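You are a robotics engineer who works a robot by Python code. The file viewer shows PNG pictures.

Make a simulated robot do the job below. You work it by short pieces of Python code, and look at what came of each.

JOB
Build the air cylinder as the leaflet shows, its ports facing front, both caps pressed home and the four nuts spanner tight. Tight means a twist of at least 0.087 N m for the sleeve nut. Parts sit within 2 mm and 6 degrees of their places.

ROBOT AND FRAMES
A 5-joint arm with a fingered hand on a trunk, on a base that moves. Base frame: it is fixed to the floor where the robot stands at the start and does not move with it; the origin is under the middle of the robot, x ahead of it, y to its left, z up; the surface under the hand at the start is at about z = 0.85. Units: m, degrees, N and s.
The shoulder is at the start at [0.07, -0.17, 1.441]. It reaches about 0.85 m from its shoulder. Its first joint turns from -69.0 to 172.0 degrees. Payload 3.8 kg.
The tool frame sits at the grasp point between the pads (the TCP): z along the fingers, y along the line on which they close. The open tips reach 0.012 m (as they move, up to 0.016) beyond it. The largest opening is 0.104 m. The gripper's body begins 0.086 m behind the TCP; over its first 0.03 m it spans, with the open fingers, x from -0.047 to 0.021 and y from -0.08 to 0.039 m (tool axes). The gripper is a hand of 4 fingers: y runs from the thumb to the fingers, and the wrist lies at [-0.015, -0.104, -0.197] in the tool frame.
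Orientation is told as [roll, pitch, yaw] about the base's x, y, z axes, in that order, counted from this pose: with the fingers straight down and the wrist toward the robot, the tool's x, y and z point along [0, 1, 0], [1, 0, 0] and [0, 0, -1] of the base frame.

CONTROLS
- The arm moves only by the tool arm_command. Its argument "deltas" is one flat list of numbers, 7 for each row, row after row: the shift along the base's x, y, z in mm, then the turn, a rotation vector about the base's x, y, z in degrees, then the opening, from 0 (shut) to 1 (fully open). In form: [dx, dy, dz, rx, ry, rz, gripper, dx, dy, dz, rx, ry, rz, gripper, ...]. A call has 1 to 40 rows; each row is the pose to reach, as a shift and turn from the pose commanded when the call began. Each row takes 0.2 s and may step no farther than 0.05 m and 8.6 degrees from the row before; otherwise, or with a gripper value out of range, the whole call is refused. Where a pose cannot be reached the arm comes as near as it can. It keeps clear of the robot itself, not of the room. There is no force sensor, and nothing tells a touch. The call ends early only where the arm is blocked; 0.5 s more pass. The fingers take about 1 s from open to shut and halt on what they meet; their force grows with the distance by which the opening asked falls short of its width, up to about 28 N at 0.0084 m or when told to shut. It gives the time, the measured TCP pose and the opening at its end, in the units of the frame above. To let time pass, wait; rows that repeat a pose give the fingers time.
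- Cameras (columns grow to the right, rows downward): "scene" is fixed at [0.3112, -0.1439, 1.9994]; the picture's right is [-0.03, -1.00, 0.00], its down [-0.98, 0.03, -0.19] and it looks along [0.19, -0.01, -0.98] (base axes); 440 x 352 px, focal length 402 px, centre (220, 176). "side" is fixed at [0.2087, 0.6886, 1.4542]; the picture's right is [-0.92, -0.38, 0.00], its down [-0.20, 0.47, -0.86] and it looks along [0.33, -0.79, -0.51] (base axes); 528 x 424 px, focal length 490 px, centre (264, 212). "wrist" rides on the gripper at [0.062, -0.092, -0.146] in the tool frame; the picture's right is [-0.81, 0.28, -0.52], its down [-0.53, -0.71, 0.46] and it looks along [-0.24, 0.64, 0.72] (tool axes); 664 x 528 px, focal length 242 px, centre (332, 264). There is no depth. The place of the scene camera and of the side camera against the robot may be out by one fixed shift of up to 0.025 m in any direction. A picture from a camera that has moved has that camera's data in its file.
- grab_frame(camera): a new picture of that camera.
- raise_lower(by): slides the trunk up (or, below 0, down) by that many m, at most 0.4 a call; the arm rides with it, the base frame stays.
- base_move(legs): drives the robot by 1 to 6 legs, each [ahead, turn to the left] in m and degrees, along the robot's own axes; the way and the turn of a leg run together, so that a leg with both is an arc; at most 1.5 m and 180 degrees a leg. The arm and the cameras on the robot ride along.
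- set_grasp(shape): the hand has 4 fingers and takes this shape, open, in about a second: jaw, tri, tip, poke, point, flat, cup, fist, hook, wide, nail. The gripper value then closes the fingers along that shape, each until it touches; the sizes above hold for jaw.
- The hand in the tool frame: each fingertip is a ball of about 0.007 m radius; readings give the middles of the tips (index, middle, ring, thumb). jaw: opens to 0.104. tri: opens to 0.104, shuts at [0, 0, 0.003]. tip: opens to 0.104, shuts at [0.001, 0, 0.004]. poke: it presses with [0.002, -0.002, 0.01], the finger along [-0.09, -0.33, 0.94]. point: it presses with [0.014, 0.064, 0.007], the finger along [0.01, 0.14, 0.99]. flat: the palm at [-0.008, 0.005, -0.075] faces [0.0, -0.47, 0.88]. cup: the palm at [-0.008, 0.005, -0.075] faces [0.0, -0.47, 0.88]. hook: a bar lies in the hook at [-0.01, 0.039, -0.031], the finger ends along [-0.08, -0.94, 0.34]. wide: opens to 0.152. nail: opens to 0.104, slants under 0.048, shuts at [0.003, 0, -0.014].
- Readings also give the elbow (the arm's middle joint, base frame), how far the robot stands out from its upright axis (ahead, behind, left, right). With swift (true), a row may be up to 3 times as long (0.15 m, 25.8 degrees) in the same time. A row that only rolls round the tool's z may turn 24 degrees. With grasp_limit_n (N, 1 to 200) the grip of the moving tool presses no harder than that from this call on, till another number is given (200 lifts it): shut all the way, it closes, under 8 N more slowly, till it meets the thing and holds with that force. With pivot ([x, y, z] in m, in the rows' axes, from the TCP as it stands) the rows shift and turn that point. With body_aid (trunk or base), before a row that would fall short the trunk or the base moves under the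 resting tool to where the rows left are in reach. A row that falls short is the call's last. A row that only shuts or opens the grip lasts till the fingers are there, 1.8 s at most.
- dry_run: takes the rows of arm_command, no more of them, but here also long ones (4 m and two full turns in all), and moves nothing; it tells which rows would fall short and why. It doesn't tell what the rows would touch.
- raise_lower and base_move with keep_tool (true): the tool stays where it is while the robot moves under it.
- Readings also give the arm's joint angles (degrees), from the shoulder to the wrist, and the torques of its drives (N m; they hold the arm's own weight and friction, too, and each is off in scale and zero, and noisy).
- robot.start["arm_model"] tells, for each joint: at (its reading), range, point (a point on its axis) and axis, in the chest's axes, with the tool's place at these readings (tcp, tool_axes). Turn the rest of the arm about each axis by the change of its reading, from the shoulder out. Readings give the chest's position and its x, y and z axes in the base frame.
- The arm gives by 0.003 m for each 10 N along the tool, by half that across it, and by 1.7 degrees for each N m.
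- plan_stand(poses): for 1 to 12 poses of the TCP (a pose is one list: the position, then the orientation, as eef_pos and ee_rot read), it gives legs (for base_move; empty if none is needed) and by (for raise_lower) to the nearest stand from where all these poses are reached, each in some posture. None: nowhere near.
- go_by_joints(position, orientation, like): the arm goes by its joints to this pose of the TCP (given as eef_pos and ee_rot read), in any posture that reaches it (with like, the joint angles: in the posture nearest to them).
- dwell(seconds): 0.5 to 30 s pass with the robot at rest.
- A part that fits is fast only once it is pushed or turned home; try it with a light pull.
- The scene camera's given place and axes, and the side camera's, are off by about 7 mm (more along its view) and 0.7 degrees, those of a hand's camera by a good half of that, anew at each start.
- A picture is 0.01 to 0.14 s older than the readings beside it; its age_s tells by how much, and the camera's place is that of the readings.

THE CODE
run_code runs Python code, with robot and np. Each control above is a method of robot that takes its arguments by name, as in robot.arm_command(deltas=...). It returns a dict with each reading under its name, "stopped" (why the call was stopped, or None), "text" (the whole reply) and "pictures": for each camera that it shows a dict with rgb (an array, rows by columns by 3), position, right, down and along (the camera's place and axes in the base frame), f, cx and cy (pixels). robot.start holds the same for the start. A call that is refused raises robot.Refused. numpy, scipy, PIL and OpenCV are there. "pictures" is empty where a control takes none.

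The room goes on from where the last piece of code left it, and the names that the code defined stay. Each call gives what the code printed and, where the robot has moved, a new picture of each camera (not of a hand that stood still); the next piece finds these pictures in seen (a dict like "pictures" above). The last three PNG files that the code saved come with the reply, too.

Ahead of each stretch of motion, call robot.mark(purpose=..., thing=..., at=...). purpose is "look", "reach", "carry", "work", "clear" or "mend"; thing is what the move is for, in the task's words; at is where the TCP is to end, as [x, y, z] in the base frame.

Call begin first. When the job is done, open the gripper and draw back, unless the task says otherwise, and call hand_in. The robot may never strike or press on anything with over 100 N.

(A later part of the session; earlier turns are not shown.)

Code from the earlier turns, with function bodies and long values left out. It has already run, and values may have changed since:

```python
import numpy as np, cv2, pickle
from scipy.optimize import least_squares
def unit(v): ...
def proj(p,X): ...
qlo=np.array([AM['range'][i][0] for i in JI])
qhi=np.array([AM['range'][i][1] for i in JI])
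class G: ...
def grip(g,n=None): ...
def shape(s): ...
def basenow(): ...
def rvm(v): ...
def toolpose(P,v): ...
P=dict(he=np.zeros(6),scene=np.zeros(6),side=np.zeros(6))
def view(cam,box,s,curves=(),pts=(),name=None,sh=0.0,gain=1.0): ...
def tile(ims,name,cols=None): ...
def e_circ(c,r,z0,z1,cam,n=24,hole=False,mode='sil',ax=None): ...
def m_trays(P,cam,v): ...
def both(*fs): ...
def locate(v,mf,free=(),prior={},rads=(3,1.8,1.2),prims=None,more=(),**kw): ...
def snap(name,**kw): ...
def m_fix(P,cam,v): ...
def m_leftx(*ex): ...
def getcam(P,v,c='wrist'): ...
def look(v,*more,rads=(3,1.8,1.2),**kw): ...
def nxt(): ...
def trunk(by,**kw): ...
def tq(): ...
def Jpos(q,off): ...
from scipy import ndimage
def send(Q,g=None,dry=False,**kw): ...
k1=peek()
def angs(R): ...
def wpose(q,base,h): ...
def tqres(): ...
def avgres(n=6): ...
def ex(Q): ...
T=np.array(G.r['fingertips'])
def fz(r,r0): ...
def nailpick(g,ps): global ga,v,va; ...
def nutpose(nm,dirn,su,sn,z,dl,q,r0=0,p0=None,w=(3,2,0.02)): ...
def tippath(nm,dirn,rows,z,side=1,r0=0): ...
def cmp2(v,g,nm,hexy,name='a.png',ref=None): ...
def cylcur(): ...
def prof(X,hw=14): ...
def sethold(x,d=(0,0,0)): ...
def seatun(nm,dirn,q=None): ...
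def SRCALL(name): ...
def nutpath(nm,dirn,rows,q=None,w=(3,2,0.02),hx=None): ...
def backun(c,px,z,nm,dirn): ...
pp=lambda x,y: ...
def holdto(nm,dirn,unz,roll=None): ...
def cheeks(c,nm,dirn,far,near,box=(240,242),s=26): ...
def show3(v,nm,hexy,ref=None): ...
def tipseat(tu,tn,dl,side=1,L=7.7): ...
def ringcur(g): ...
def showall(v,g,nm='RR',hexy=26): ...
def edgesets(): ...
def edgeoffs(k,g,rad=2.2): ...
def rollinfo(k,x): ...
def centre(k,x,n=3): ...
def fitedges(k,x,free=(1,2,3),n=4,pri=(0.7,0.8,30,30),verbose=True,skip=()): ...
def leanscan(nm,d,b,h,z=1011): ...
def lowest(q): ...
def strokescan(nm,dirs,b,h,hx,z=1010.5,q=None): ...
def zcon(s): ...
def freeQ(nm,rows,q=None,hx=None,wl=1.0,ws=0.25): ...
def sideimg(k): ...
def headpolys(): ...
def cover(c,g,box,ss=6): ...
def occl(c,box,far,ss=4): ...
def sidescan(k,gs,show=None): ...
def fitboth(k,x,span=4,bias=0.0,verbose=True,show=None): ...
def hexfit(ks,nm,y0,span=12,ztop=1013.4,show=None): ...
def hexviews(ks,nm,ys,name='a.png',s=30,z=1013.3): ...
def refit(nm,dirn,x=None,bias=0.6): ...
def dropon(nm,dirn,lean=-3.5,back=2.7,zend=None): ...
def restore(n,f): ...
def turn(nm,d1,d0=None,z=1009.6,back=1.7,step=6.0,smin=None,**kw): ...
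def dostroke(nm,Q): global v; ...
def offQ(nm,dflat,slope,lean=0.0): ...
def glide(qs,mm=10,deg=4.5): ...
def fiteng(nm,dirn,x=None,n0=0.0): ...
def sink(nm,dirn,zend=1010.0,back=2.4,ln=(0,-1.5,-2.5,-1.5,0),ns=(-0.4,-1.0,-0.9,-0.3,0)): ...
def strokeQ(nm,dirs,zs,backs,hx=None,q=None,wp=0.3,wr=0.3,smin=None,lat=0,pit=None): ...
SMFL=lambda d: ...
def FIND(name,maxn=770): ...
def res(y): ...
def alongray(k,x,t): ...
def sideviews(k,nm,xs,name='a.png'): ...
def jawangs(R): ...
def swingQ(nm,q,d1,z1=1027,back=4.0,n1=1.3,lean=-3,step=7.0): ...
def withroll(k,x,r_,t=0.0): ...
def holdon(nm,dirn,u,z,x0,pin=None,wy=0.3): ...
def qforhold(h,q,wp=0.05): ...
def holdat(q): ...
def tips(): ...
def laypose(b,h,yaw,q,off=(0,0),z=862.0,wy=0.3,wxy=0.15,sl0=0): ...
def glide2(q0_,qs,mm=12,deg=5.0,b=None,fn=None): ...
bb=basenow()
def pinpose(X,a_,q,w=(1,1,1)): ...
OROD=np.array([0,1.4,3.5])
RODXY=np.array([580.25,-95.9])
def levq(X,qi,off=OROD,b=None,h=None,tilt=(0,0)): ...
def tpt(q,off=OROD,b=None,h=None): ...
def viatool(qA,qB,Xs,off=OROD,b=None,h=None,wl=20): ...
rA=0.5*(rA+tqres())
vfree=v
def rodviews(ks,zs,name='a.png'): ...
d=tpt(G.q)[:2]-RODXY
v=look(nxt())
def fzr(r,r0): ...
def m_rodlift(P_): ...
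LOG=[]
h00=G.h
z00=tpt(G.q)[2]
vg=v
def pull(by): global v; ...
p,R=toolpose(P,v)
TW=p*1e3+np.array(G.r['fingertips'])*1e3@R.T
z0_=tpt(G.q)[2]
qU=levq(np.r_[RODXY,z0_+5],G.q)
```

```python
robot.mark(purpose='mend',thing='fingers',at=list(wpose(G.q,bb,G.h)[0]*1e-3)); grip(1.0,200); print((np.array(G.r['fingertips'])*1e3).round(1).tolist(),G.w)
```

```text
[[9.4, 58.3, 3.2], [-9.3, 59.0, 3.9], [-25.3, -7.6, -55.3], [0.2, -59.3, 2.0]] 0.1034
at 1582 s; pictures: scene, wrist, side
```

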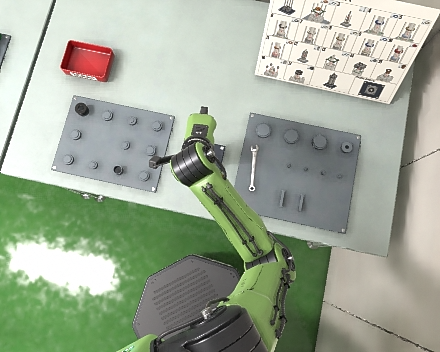

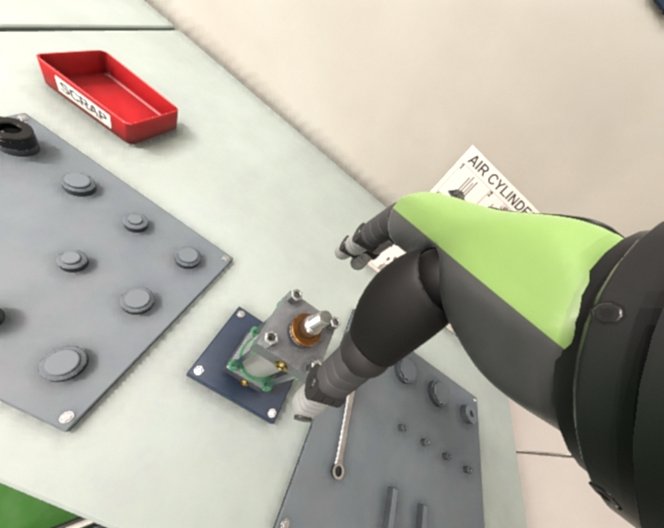

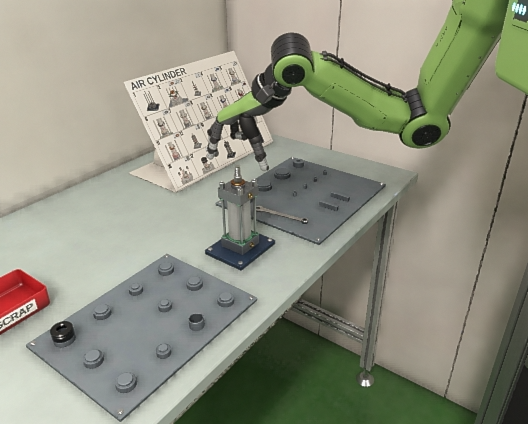

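```python
robot.mark(purpose='reach',thing='piston rod',at=[0.580,-0.096,1.027]); z0_=tpt(G.q)[2]
send(np.array([levq(np.r_[RODXY,z0_-2],G.q),levq(np.r_[RODXY,z0_-6],G.q),levq(np.r_[RODXY,z0_-8],G.q)]),[0.75,0.5,0.31])
trunk((1023.2-tpt(G.q)[2])*1e-3); v=look(nxt()); print(tpt(G.q).round(1),G.h,(np.array(G.r['fingertips'])*1e3).round(1).tolist())
d=tpt(G.q)[:2]-RODXY
if np.linalg.norm(d)>0.8: send(np.array([levq(np.r_[RODXY,1023.2],G.q)]),0.31)
rA=0.5*(avgres(1).mean(0)+tqres()); vfree=v
grip(0.03,14); v=look(nxt()); print(tpt(G.q).round(1),G.w,(np.array(G.r['fingertips'])*1e3).round(1).tolist(),fzr(tqres(),rA))
LOG=[]; h00=G.h; z00=tpt(G.q)[2]; vg=v
robot.mark(purpose='work',thing='piston rod, to press the red cap home',at=[0.580,-0.096,1.055])
pull(3.5); print((np.array(G.r['fingertips'])*1e3).round(1).tolist()); rodviews([vg,v],[0,LOG[-1][2]])
```

```text
n 211 med|r| 0.11
s469 [-0.33 -0.25 -0.93 -0.03  0.   -0.05] +- [0.18 0.1  0.15 0.03 0.05 0.03]
corr mm [0.36 0.2  3.41] deg [-0.05 -0.02  0.13]
[ 580.4  -95.2 1023.4] 1.4147981035361197 [[8.7, 22.8, 4.1], [-8.3, 23.5, 4.8], [-25.3, -7.6, -55.3], [-0.1, -23.7, 2.9]]
n 211 med|r| 0.09
s470 [ 0.03  0.09 -0.7  -0.03 -0.02 -0.01] +- [0.17 0.1  0.15 0.03 0.05 0.03]
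corr mm [ 0.41 -0.    3.23] deg [-0.05  0.03  0.11]
[ 580.4  -95.3 1023.2] 0.0078 [[9.4, 11.8, 3.4], [-7.4, 11.5, 3.7], [-24.8, -7.3, -57.5], [-0.1, -11.0, 2.9]] [-0.4  0.3  1.3]
n 214 med|r| 0.10
s471 [ 0.15  0.23 -0.59 -0.08 -0.02 -0.02] +- [0.18 0.11 0.15 0.03 0.06 0.03]
corr mm [ 0.61 -0.33  1.15] deg [-0.05  0.11  0.13]
s471 trunk 3.5 hand 1.4 F [-2.7  0.1  7.3] xy [0.3 0.3] 0.0069
[[8.6, 10.8, 4.4], [-8.9, 11.9, 3.9], [-25.3, -5.9, -63.1], [1.3, -9.5, 3.2]]
at 1587 s; pictures: scene, wrist, side, a.png
```

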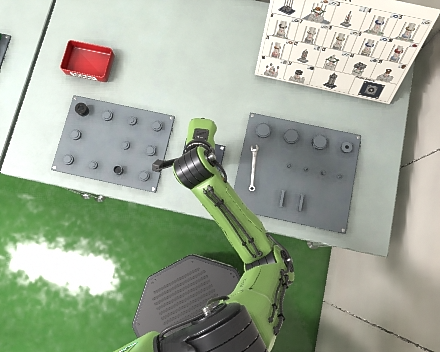

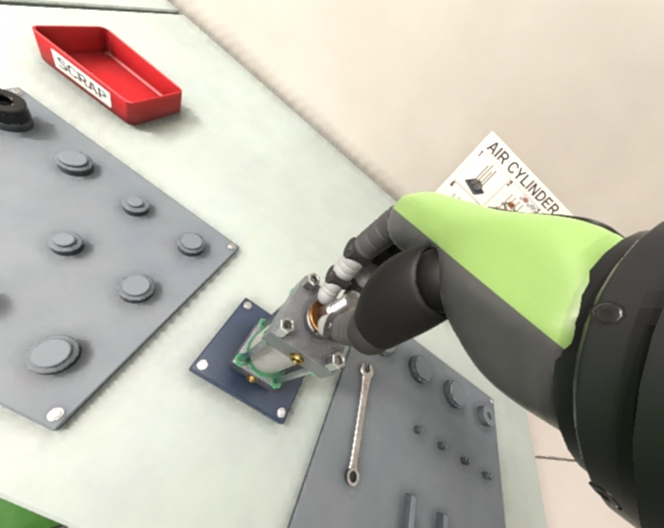

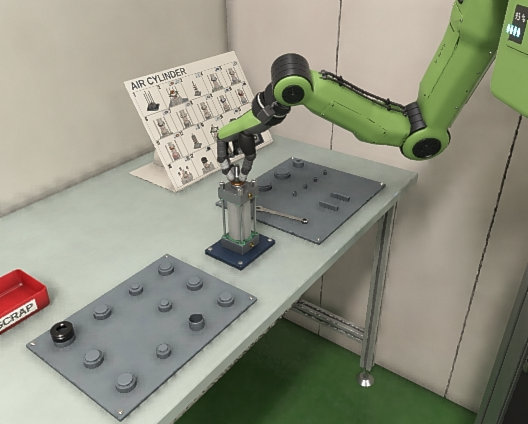

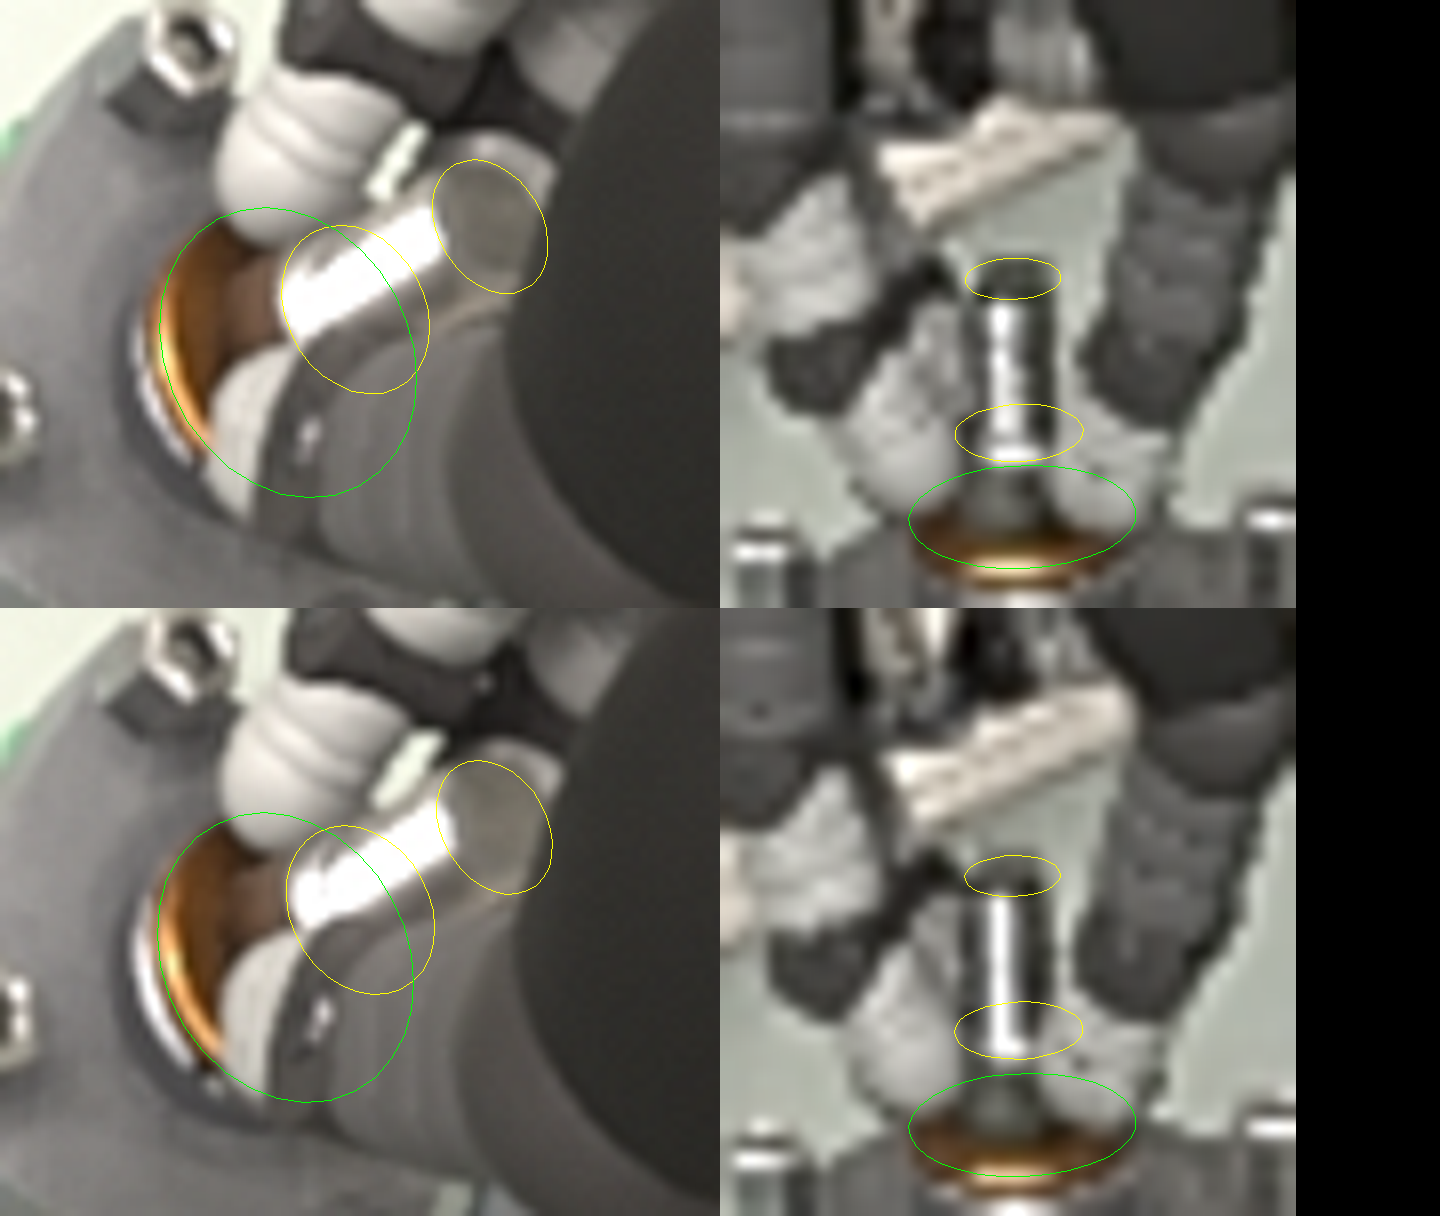

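```python
def m_rodz(P_,cam,v_):
    x,y,dz=P_['rodz']; return [(e_circ((x,y),5.8,1040+dz,1046.3+dz,cam,24),None)]
def sideshoulder(k):
    """height of the bright shoulder in the side picture"""
    cs=getcam(P,k,'side'); d=unit(np.r_[cs['position'][:2]*1e3-RODXY,0]); zs=np.arange(1016,1085,0.1); X=np.r_[RODXY,0]+7.3*d+zs[:,None]*[0,0,1]
    t=np.array([-d[1],d[0],0]); I=0
    for s_ in (-4,-3,3,4):
        u=(proj(cs,(X+s_*t)*1e-3)-0.5).astype(np.float32); I=I+cv2.remap(cs['rgb'].astype(np.float32).mean(2),u[None,:,0],u[None,:,1],cv2.INTER_CUBIC)[0]/4
    return zs,I
for s_ in (5,6):
    pull(s_)
    if LOG[-1][3]>14: break
print((np.array(G.r['fingertips'])*1e3).round(1).tolist()); rodviews([LOG[-2][0],v],[LOG[-2][2],LOG[-1][2]])
```

```text
n 218 med|r| 0.08
s472 [ 0.04 -0.79  0.87 -0.06 -0.09 -0.  ] +- [0.18 0.11 0.14 0.03 0.06 0.03]
corr mm [ 0.39 -0.13  2.19] deg [-0.02 -0.02  0.12]
s472 trunk 8.5 hand 7.5 F [-2.5 -1.2  7.9] xy [0.1 0.4] 0.0069
n 212 med|r| 0.09
s473 [-0.26 -0.83 -0.61 -0.06 -0.03 -0.06] +- [0.19 0.11 0.15 0.03 0.06 0.03]
corr mm [ 1.03 -0.54  3.04] deg [-0.1  -0.06  0.14]
s473 trunk 14.5 hand 14.3 F [-3.1  0.3  7.1] xy [ 0.8 -0. ] 0.007
[[7.6, 9.8, 3.3], [-8.9, 11.9, 3.9], [-24.8, -5.2, -64.8], [1.7, -8.7, 2.3]]
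at 1589 s; pictures: scene, wrist, side, a.png
```

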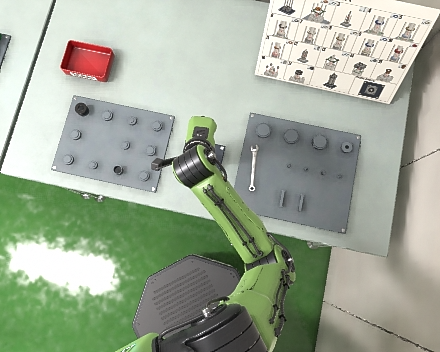

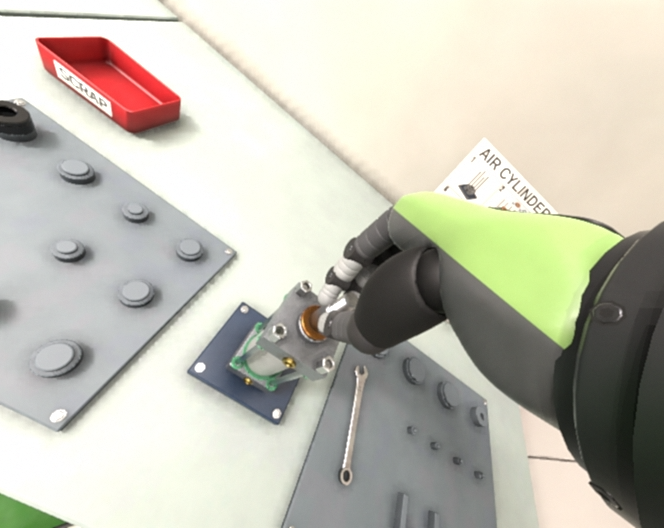

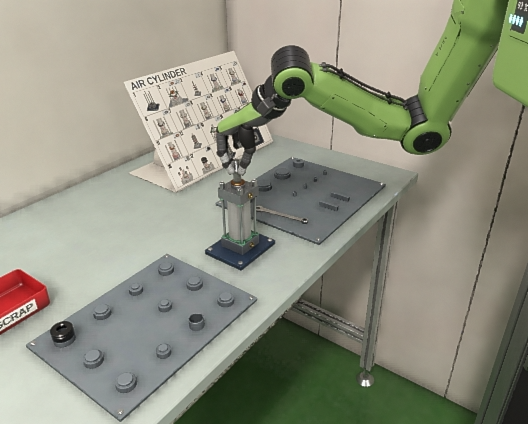

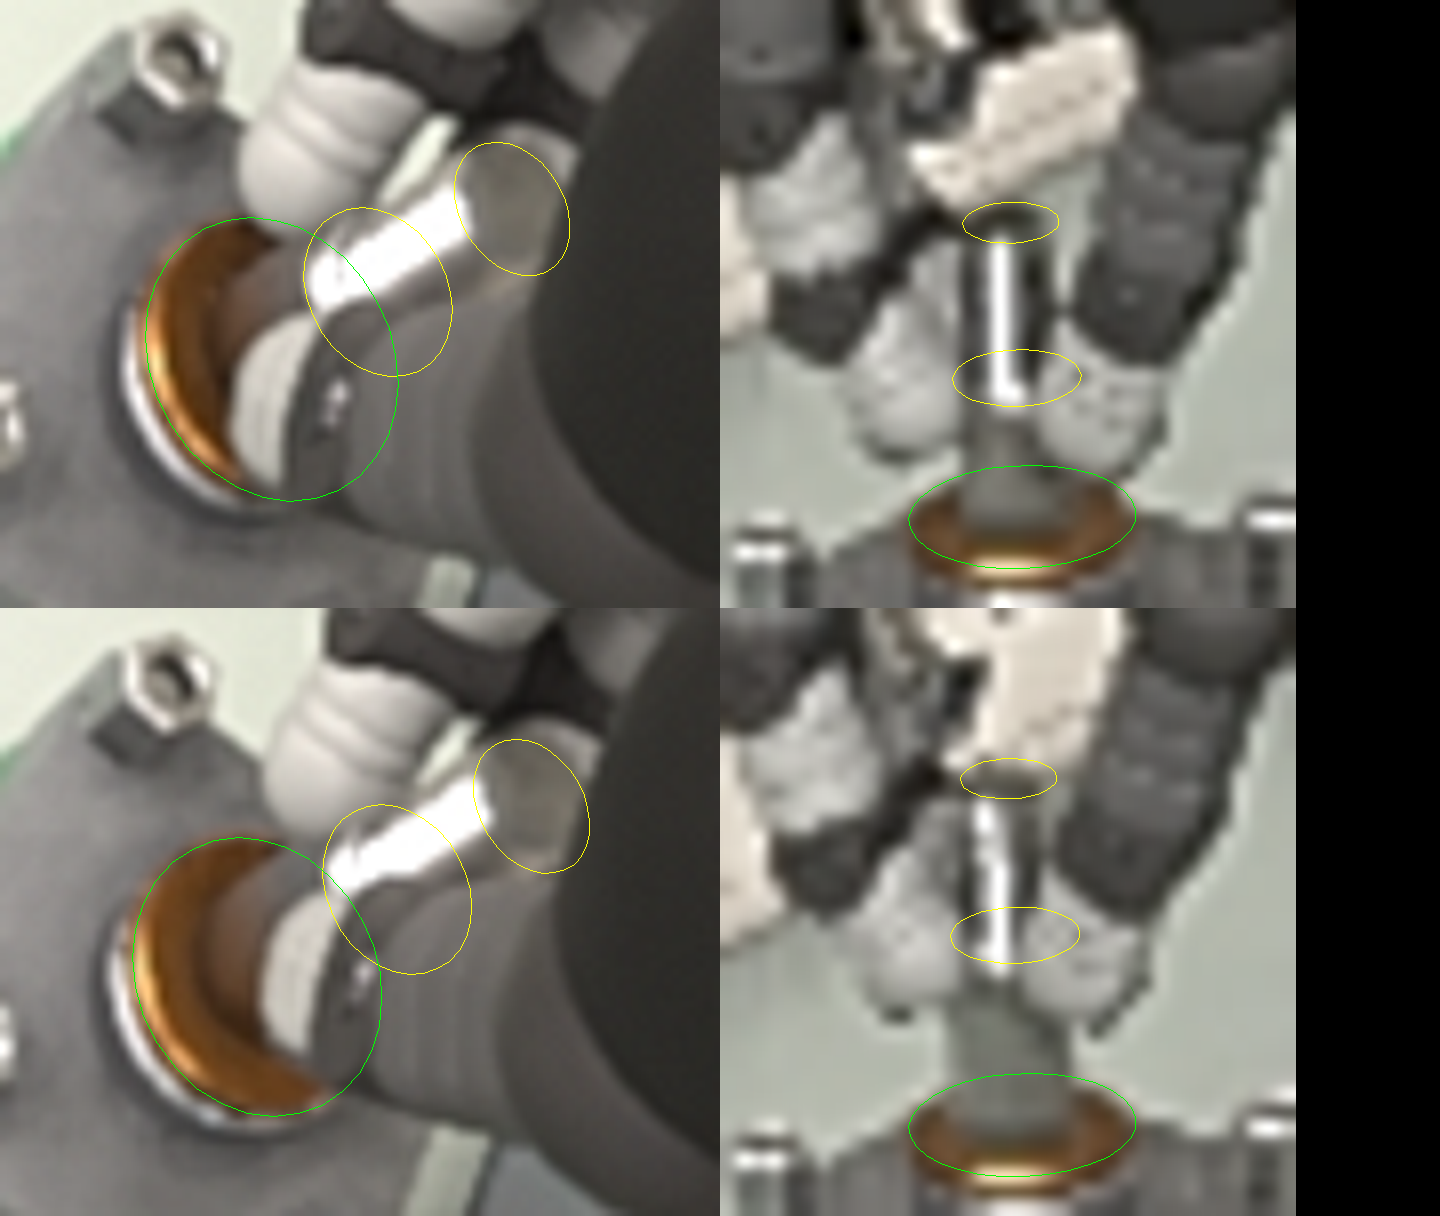

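```python
def rodtoppx(k):
    """where the bright streak ends at the rod's top, along the rod, in the hand picture (mm from the grip point)"""
    p,R=toolpose(P,k); c=getcam(P,k); A=p*1e3+R@OROD; d=c['position']*1e3-A; d=unit(d-R[:,2]*(d@R[:,2])); t=np.cross(R[:,2],d); zs=np.arange(10,32,0.1); out=[]
    for a in np.radians(np.arange(-60,61,10)):
        X=A+5.6*(np.cos(a)*d+np.sin(a)*t)-zs[:,None]*R[:,2]; u=(proj(c,X*1e-3)-0.5).astype(np.float32); out.append(cv2.remap(c['rgb'].astype(np.float32).mean(2),u[None,:,0],u[None,:,1],cv2.INTER_CUBIC)[0])
    I=np.array(out); I=I[np.argsort(-I[:,30:80].mean(1))[:2]].mean(0); i=np.where(I>0.5*(I[30:70].mean()+I[-25:].mean()))[0][-1]; return zs[i]
print([(k,round(rodtoppx(k),1)) for k in [vg]+[l[0] for l in LOG]])
for s_ in (6,4,3,3,3):
    pull(s_); print('   top above the grip %.1f'%rodtoppx(v),(np.array(G.r['fingertips'])[[0,1,3],1]*1e3).round(1))
    if LOG[-1][3]>11.5 or G.w<0.004: break
rodviews([LOG[-2][0],v],[LOG[-2][2],LOG[-1][2]])
```

```text
[('s470', np.float64(23.9)), ('s471', np.float64(24.4)), ('s472', np.float64(24.3)), ('s473', np.float64(24.0))]
n 222 med|r| 0.10
s474 [-0.56 -0.44 -0.8  -0.07 -0.02 -0.07] +- [0.19 0.12 0.14 0.03 0.06 0.03]
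corr mm [ 0.7  -0.96  2.83] deg [-0.11 -0.03  0.14]
s474 trunk 20.5 hand 20.1 F [-2.2  0.2  5.6] xy [ 0.5 -0.4] 0.0055
   top above the grip 23.7 [ 9.7 12.  -8.8]
n 220 med|r| 0.10
s475 [-0.08 -0.12 -0.53 -0.02 -0.01  0.02] +- [0.19 0.12 0.14 0.03 0.05 0.03]
corr mm [ 0.4  -0.49  2.61] deg [-0.11  0.01  0.14]
s475 trunk 24.5 hand 23.9 F [-2.5 -0.3  6.5] xy [0.2 0.1] 0.0067
   top above the grip 23.8 [ 9.7 11.3 -8.8]
n 228 med|r| 0.10
s476 [-0.84  0.58  0.05  0.01 -0.03  0.01] +- [0.2  0.12 0.15 0.03 0.06 0.03]
corr mm [-0.11 -0.41  3.09] deg [-0.02  0.03  0.12]
s476 trunk 27.5 hand 27.4 F [0.1 1.4 6. ] xy [-0.4  0.2] 0.0052
   top above the grip 23.1 [ 8.2  3.5 -3.8]
n 223 med|r| 0.08
s477 [ 0.39 -0.14 -0.24 -0.09 -0.06 -0.03] +- [0.21 0.12 0.15 0.03 0.06 0.03]
corr mm [-0.28 -0.67  2.82] deg [-0.1   0.01  0.09]
s477 trunk 30.5 hand 30.1 F [-0.2  1.3  6.1] xy [-0.5 -0.1] 0.0027
   top above the grip 22.1 [ 8.9  4.2 -3.9]
at 1592 s; pictures: scene, wrist, side, a.png
```

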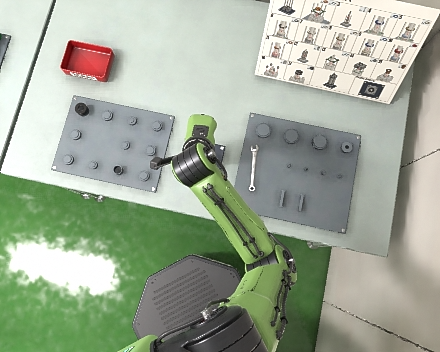

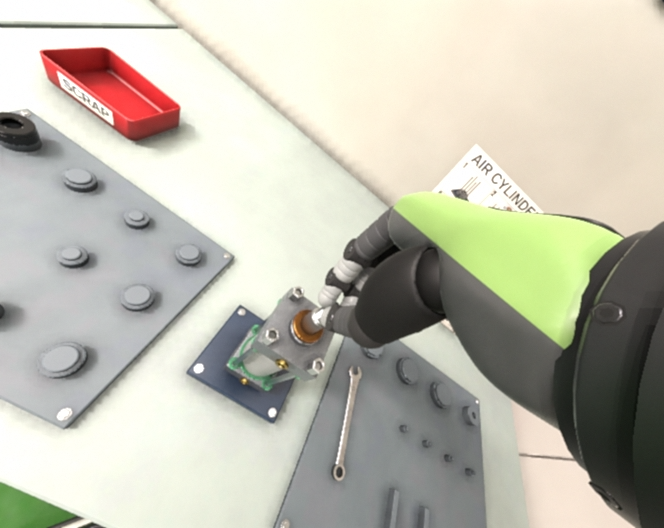

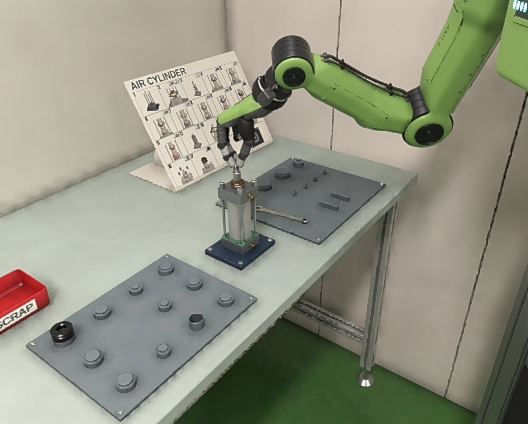

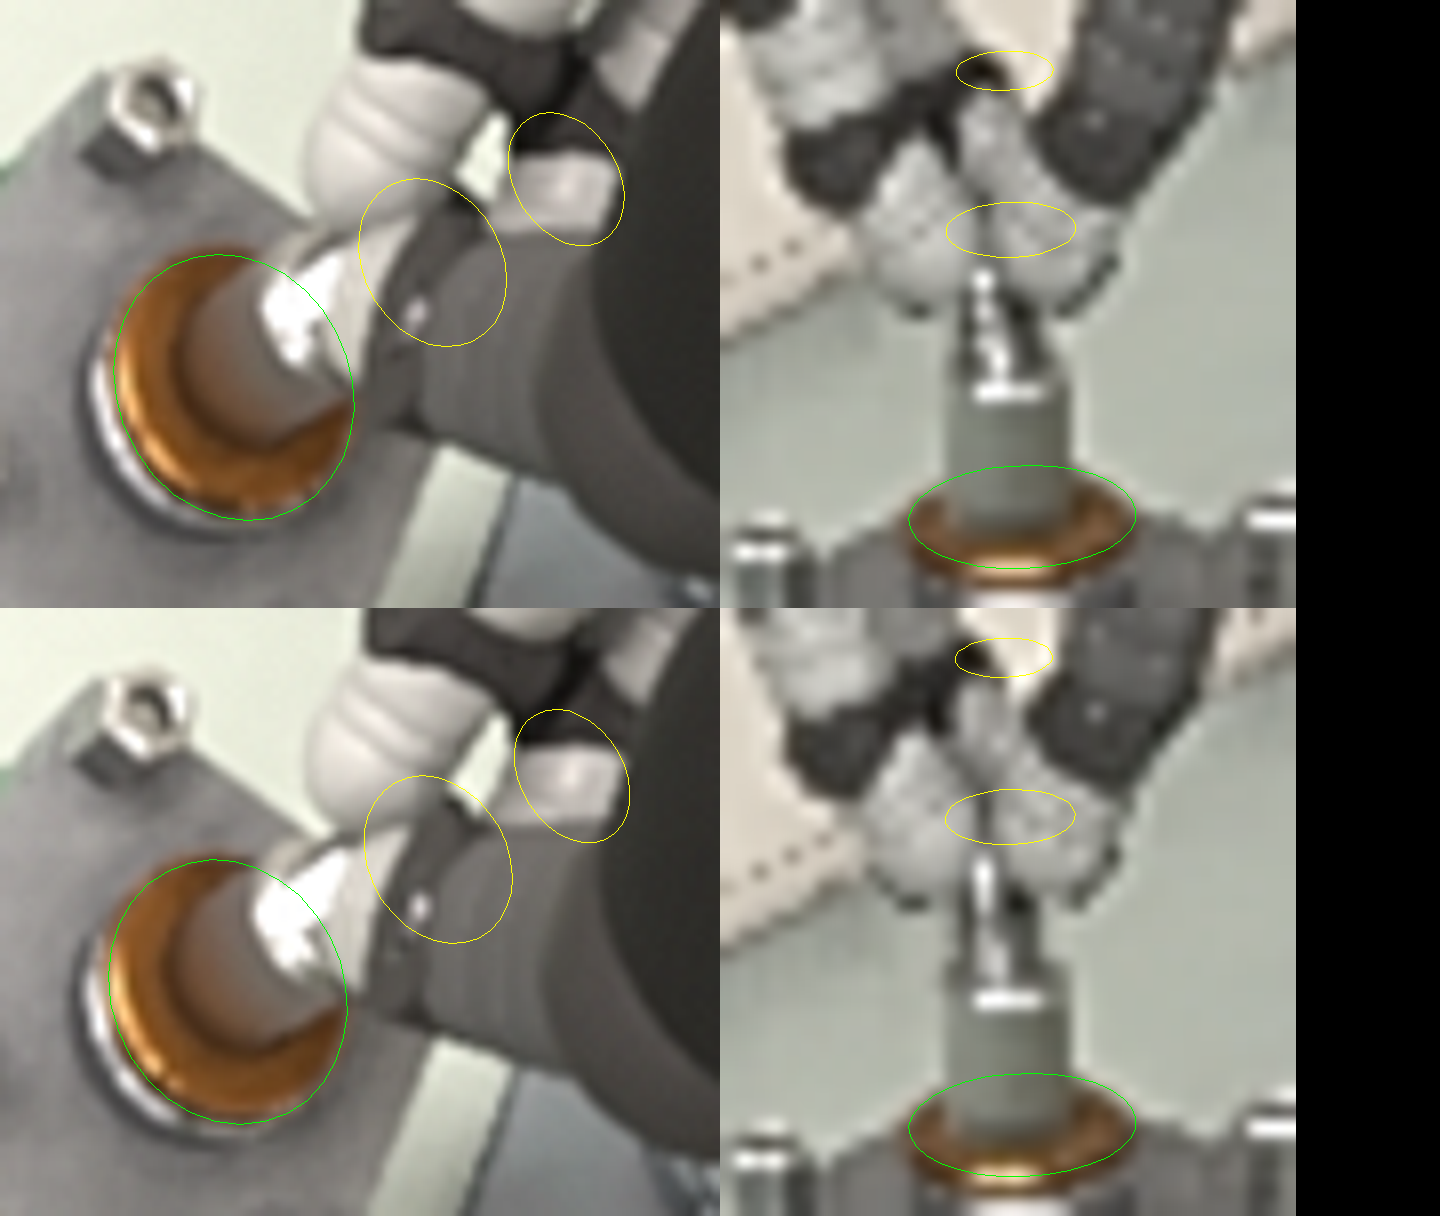

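```python
robot.mark(purpose='mend',thing='piston rod',at=[0.580,-0.096,1.046])
pull(-5); k1=v; pull(-6); print((np.array(G.r['fingertips'])*1e3).round(1).tolist()); rodviews([k1,v],[4,0])
import matplotlib; matplotlib.use('Agg'); import matplotlib.pyplot as plt
fig,axx=plt.subplots(figsize=(12,6))
for k in ('s465','s469','s474','s475','s476','s477',k1,v):
    zs,I=sideshoulder(k); axx.plot(zs,I,label=k)
axx.legend(); axx.grid(); axx.set_xticks(np.arange(1016,1086,4)); fig.savefig('b.png',dpi=100); plt.close(fig)
```

```text
n 226 med|r| 0.10
s478 [ 0.19 -0.08 -0.05 -0.05 -0.08  0.01] +- [0.2  0.12 0.15 0.03 0.06 0.03]
corr mm [0.45 0.22 5.29] deg [ 0.02 -0.12  0.17]
s478 trunk 25.5 hand 27.6 F [-0.1  1.9 -3.5] xy [0.2 0.8] 0.0042
n 223 med|r| 0.10
s479 [ 0.55 -0.76 -0.58 -0.01 -0.06  0.04] +- [0.19 0.12 0.14 0.03 0.05 0.03]
Traceback (most recent call last):
  File "code826", line 2, in <module>
    pull(-5); k1=v; pull(-6); print((np.array(G.r['fingertips'])*1e3).round(1).tolist()); rodviews([k1,v],[4,0])
                    ~~~~^^^^
  File "code819", line 9, in pull
    trunk(by*1e-3); r=tqres(); v=look(nxt()); r=0.5*(r+tqres()); F=fzr(r,rA); LOG.append((v,(G.h-h00)*1e3,tpt(G.q)[2]-z00,F[2])); print(v,'trunk %.1f hand %.1f'%LOG[-1][1:3],'F',F,'xy',(tpt(G.q)[:2]-RODXY).round(1),G.w)
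                                 ~~~~^^^^^^^
AssertionError: ('bad corr', array([-0.0001,  0.0005,  0.0098]))
at 1594 s; pictures: scene, wrist, side
```

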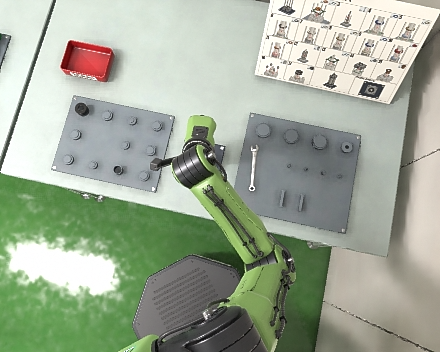

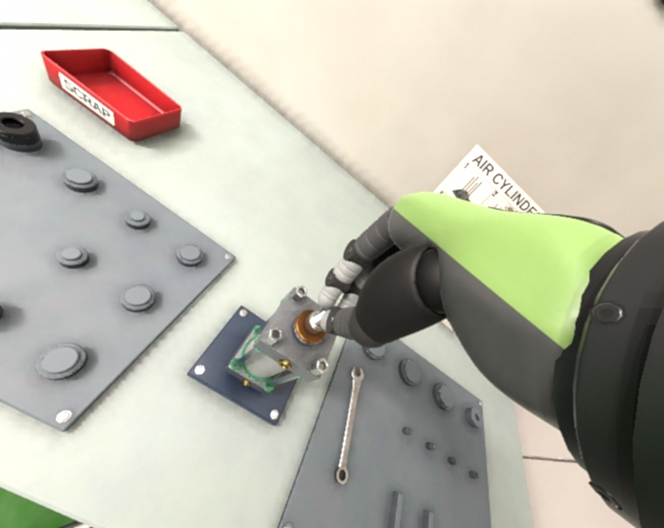

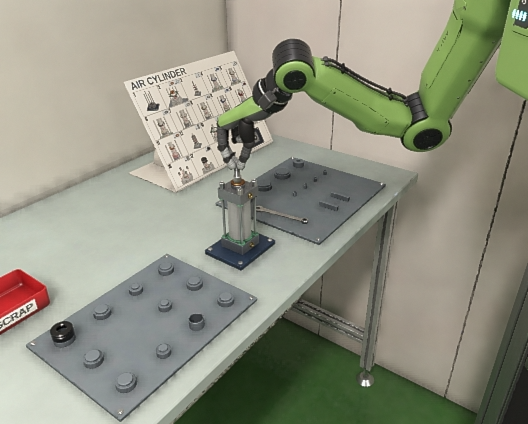

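```python
v='s479'; k1='s478'; print(G.dp*1e3,G.h,fzr(tqres(),rA),tq(),(np.array(G.r['fingertips'])*1e3).round(1).tolist(),G.w)
p,R=toolpose(P,v); print((p*1e3+R@OROD).round(1),angs(R).round(1))
rodviews([k1,v],[8,6])
import matplotlib; matplotlib.use('Agg'); import matplotlib.pyplot as plt
fig,axx=plt.subplots(figsize=(13,6))
for k in ('s465','s469','s475','s476','s477',k1,v):
    zs,I=sideshoulder(k); axx.plot(zs,I,label=k)
axx.legend(); axx.grid(); axx.set_xlim(1016,1056); axx.set_xticks(np.arange(1016,1057,2)); fig.savefig('b.png',dpi=100); plt.close(fig)
print({k:np.round(P[k],1).tolist() for k in P if k.startswith('d_')})
```

```text
[0.4516 0.2246 5.2855] 1.4342981035361195 [  3.8   3.4 -16.6] [4.53 2.18 1.13 1.97 0.04 0.07 0.06] [[8.0, 8.5, 3.0], [-9.3, 9.1, 4.2], [-24.1, -6.8, -58.7], [0.2, -6.4, 3.0]] 0.0019
[ 579.8  -94.8 1049.4] [-8.   0.7  0.1]
Traceback (most recent call last):
  File "code827", line 4, in <module>
    import matplotlib; matplotlib.use('Agg'); import matplotlib.pyplot as plt
    ^^^^^^^^^^^^^^^^^
ModuleNotFoundError: No module named 'matplotlib'
at 1594 s; pictures: a.png
```

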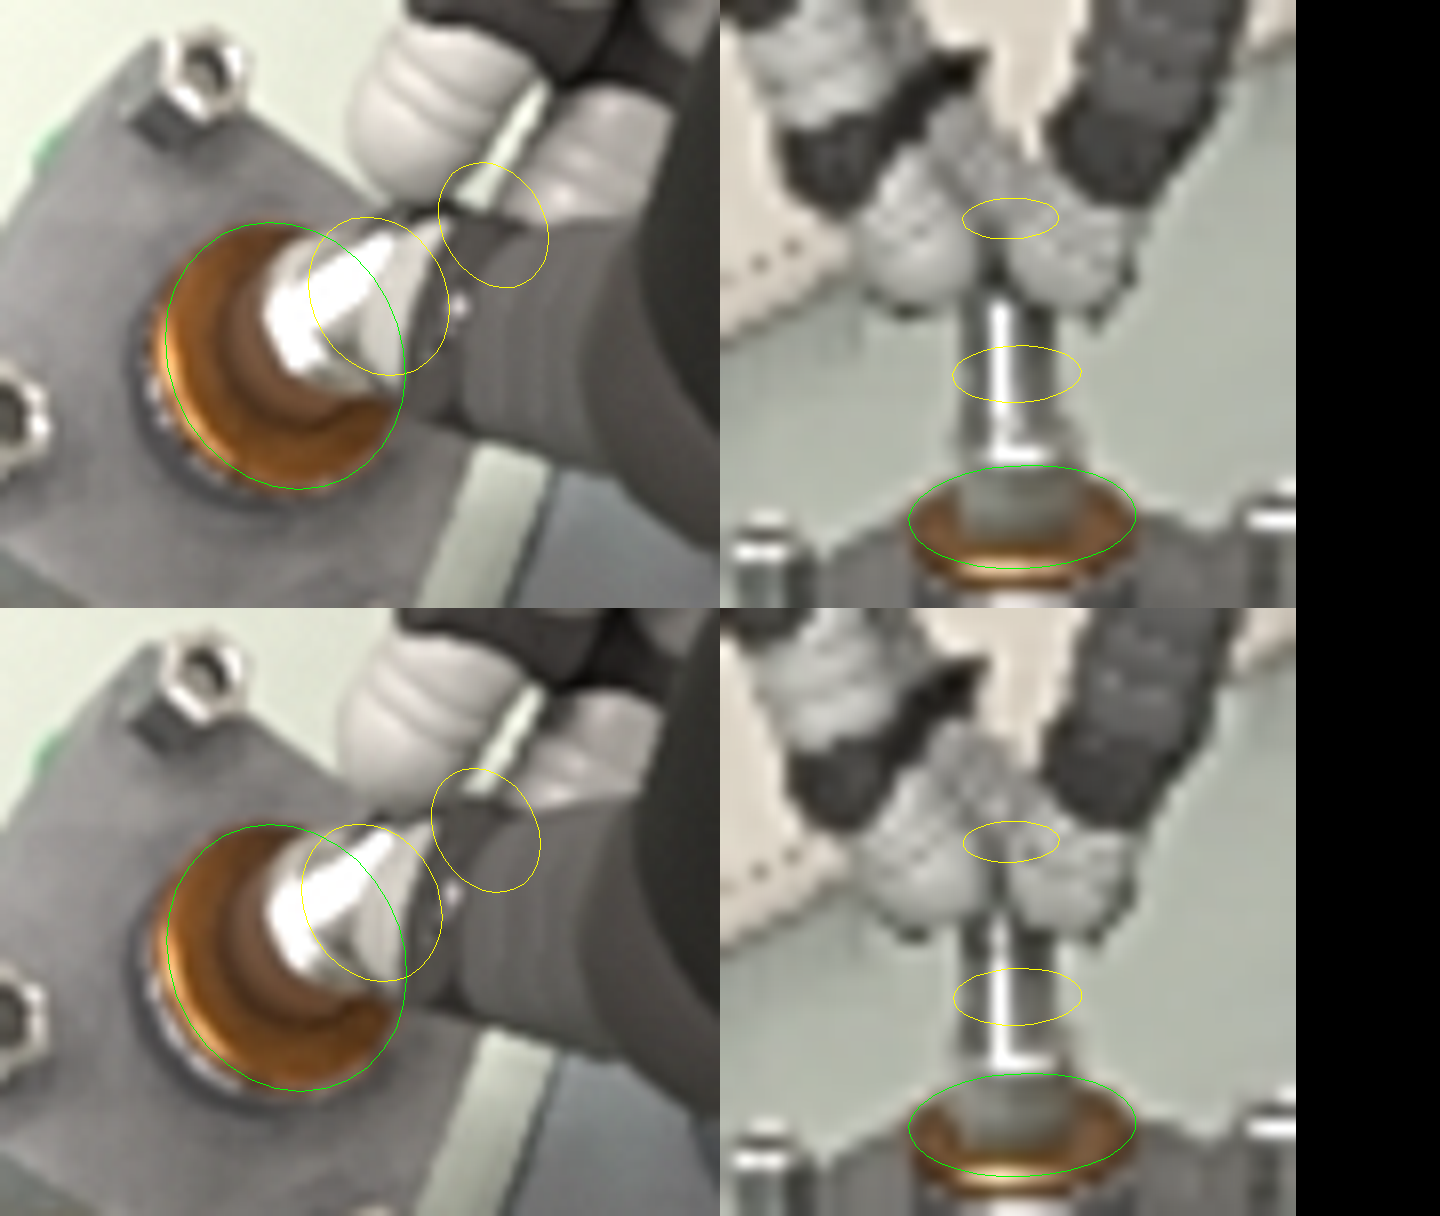

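```python
G.dp=np.array([0.4,0.0,3.3])*1e-3; G.dR=rvm(np.array([-0.05,0,0.12]))
robot.mark(purpose='mend',thing='piston rod',at=[0.580,-0.096,1.036]); trunk((1060-tpt(G.q)[2])*1e-3); shape('tip'); print((np.array(G.r['fingertips'])*1e3).round(1).tolist())
OROD=np.array([0.8,0.0,3.0]); z0_=tpt(G.q,OROD)[2]
def levq(X,qi,off=None,b=None,h=None,tilt=(0,0)):
    b=basenow() if b is None else b; h=G.h if h is None else h; off=OROD if off is None else off
    def f(q): p,R=wpose(q,b,h); return np.r_[p+R@off-X,100*(R[:2,2]-tilt)]
    s=least_squares(f,np.clip(qi,qlo+2.1,qhi-2.1),bounds=(qlo+2,qhi-2)); assert s.cost<0.05,(s.cost,s.x); return s.x
def tpt(q,off=None,b=None,h=None): p,R=wpose(q,basenow() if b is None else b,G.h if h is None else h); return p+R@(OROD if off is None else off)
robot.mark(purpose='reach',thing='piston rod',at=[0.580,-0.096,1.036])
send(np.array([levq(np.r_[RODXY,z0_-d_],G.q) for d_ in (1,4,6)]),[0.75,0.45,0.22])
trunk((1032.8-tpt(G.q)[2])*1e-3); v=look(nxt()); T=np.array(G.r['fingertips'])*1e3; p,R=toolpose(P,v); print(tpt(G.q).round(1),G.h,T.round(1).tolist()); vfree=v
print('rod in tool axes',(R.T@(np.r_[RODXY,1033]-p*1e3)).round(1))
c=getcam(P,v); cv=[(circ0(RODXY,r_,z_,32)*1e-3,(255,255,0)) for r_,z_ in ((5.8,1046.3),(7.85,1025.5))]
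rodviews([v],[0])
```

```text
[[0.9, 57.6, 3.8], [-9.2, -4.1, -46.1], [-25.2, -7.1, -54.8], [0.3, -59.0, 2.2]]
n 214 med|r| 0.09
s480 [ 0.25 -0.54 -0.63 -0.03  0.02 -0.05] +- [0.18 0.11 0.15 0.03 0.06 0.03]
corr mm [0.44 0.88 3.63] deg [ 0.01  0.26 -0.12]
[ 580.3  -95.  1033.1] 1.4297980827470873 [[1.2, 17.4, 4.3], [-8.7, -3.9, -46.9], [-25.7, -7.3, -56.0], [-0.3, -19.0, 2.7]]
rod in tool axes [-0.1  0.1  3.1]
at 1598 s; pictures: scene, wrist, side, a.png
```

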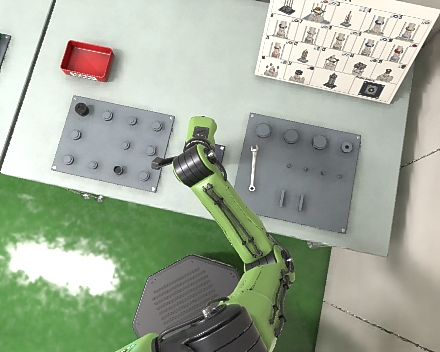

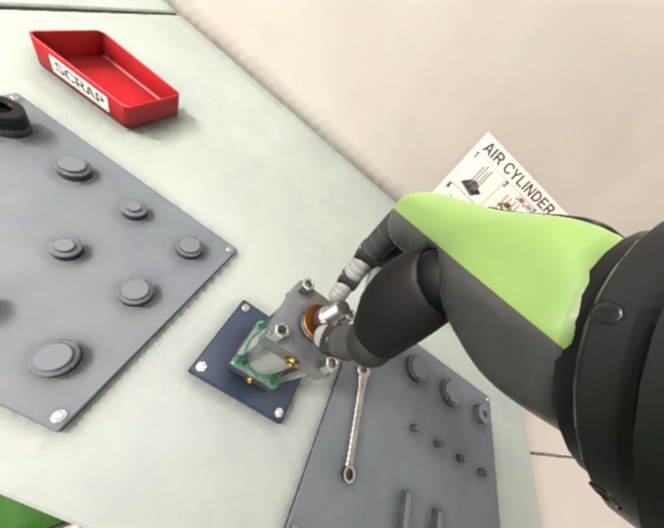

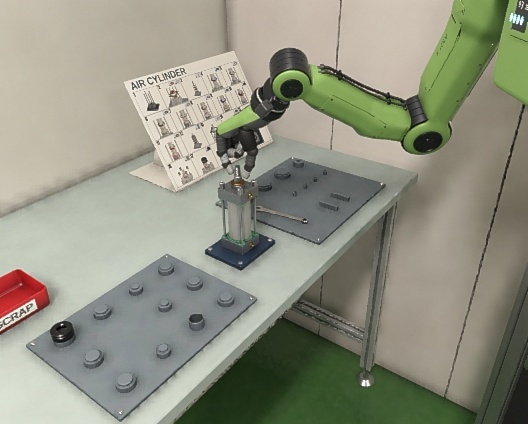

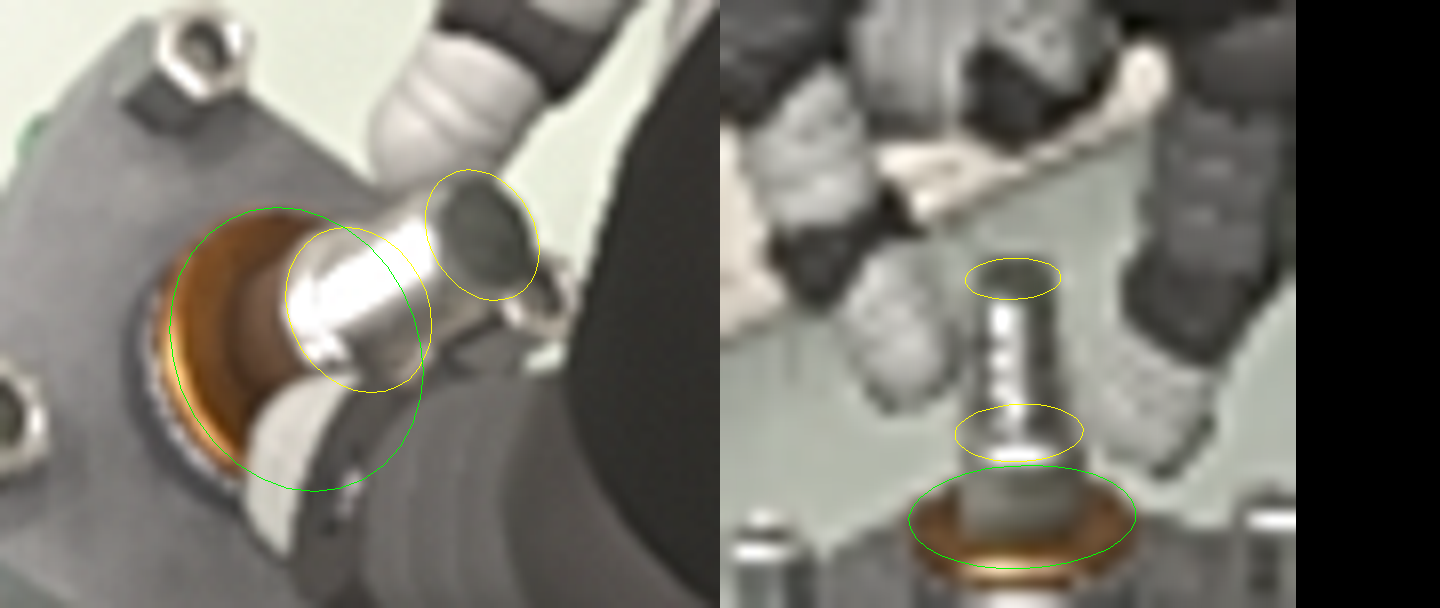

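```python
def prof(k,cname,r,zs,angles):
    c=getcam(P,k,cname); d=c['position'][:2]*1e3-RODXY; a0=np.arctan2(d[1],d[0]); out=[]
    for a in a0+np.radians(angles):
        X=np.c_[np.tile(RODXY+r*np.array([np.cos(a),np.sin(a)]),(len(zs),1)),zs]; u=(proj(c,X*1e-3)-0.5).astype(np.float32); out.append(cv2.remap(c['rgb'].astype(np.float32).mean(2),u[None,:,0],u[None,:,1],cv2.INTER_CUBIC)[0])
    return np.array(out)
def rodlift(k,guess):
    zs=1025.5+guess+np.arange(-5,5,0.05); I=prof(k,'side',7.4,zs,[8,16,24]).mean(0); J=np.clip(I-0.5*(I.max()+np.median(I)),0,None); zsd=(J*zs).sum()/J.sum()
    I=prof(k,'wrist',7.85,zs,[-30,-22,-14,-6]).mean(0); zw=zs[np.argmax(ndimage.gaussian_filter1d(I,8,order=1))]; return np.round([zsd-1025.5,zw-1025.5],1)
print([(k,rodlift(k,g_).tolist()) for k,g_ in (('s465',0),('s466',0),('s469',0),('s480',0),('s476',8))])
rA=0.5*(avgres(1).mean(0)+tqres()); grip(0.0,24); v=look(nxt()); print(tpt(G.q).round(1),G.w,(np.array(G.r['fingertips'])[[0,3]]*1e3).round(1).tolist(),fzr(tqres(),rA),rodlift(v,0))
LOG=[]; h00=G.h; z00=tpt(G.q)[2]; vg=v
def pull(by,guess=None):
    global v
    trunk(by*1e-3); r=tqres(); v=nxt(); o=snap(v); o['built']=1; locate(v,both(m_trays,m_fix,m_leftx(*G.skip)),rads=(3,1.8,1.2)); r=0.5*(r+tqres()); F=fzr(r,rA); p,R=toolpose(P,v); X=p*1e3+R@OROD
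    LOG.append((v,(G.h-h00)*1e3,X[2]-z00,F[2])); print(v,'trunk %.1f hand %.1f'%LOG[-1][1:3],'rod',rodlift(v,min(X[2]-z00,26) if guess is None else guess),'F',F,'xy',(X[:2]-RODXY).round(1),G.w,(np.array(G.r['fingertips'])[[0,3]]*1e3).round(1).tolist())
T=np.array(G.r['fingertips'])*1e3
if 0.005<G.w<0.013 and abs(T[0,0]-T[3,0])<5:
    robot.mark(purpose='work',thing='piston rod, to press the red cap home',at=[0.580,-0.096,1.064]); pull(22); rodviews([vg,v],[0,LOG[-1][2]])
else: rodviews([v],[0])
```

```text
[('s465', [0.5, -0.7]), ('s466', [0.5, -0.7]), ('s469', [0.5, -0.5]), ('s480', [0.4, -0.4]), ('s476', [9.0, 10.0])]
n 214 med|r| 0.10
s481 [-0.08 -1.1  -0.29 -0.06 -0.04 -0.03] +- [0.18 0.11 0.15 0.03 0.06 0.03]
corr mm [0.73 0.48 3.05] deg [ 0.03  0.25 -0.11]
[ 580.6  -95.4 1032.6] 0.0049 [[1.2, 9.2, 4.5], [0.2, -9.9, 1.9]] [-0.8 -1.   0.4] [ 0.5 -0.2]
at 1600 s; pictures: scene, wrist, side, a.png
```

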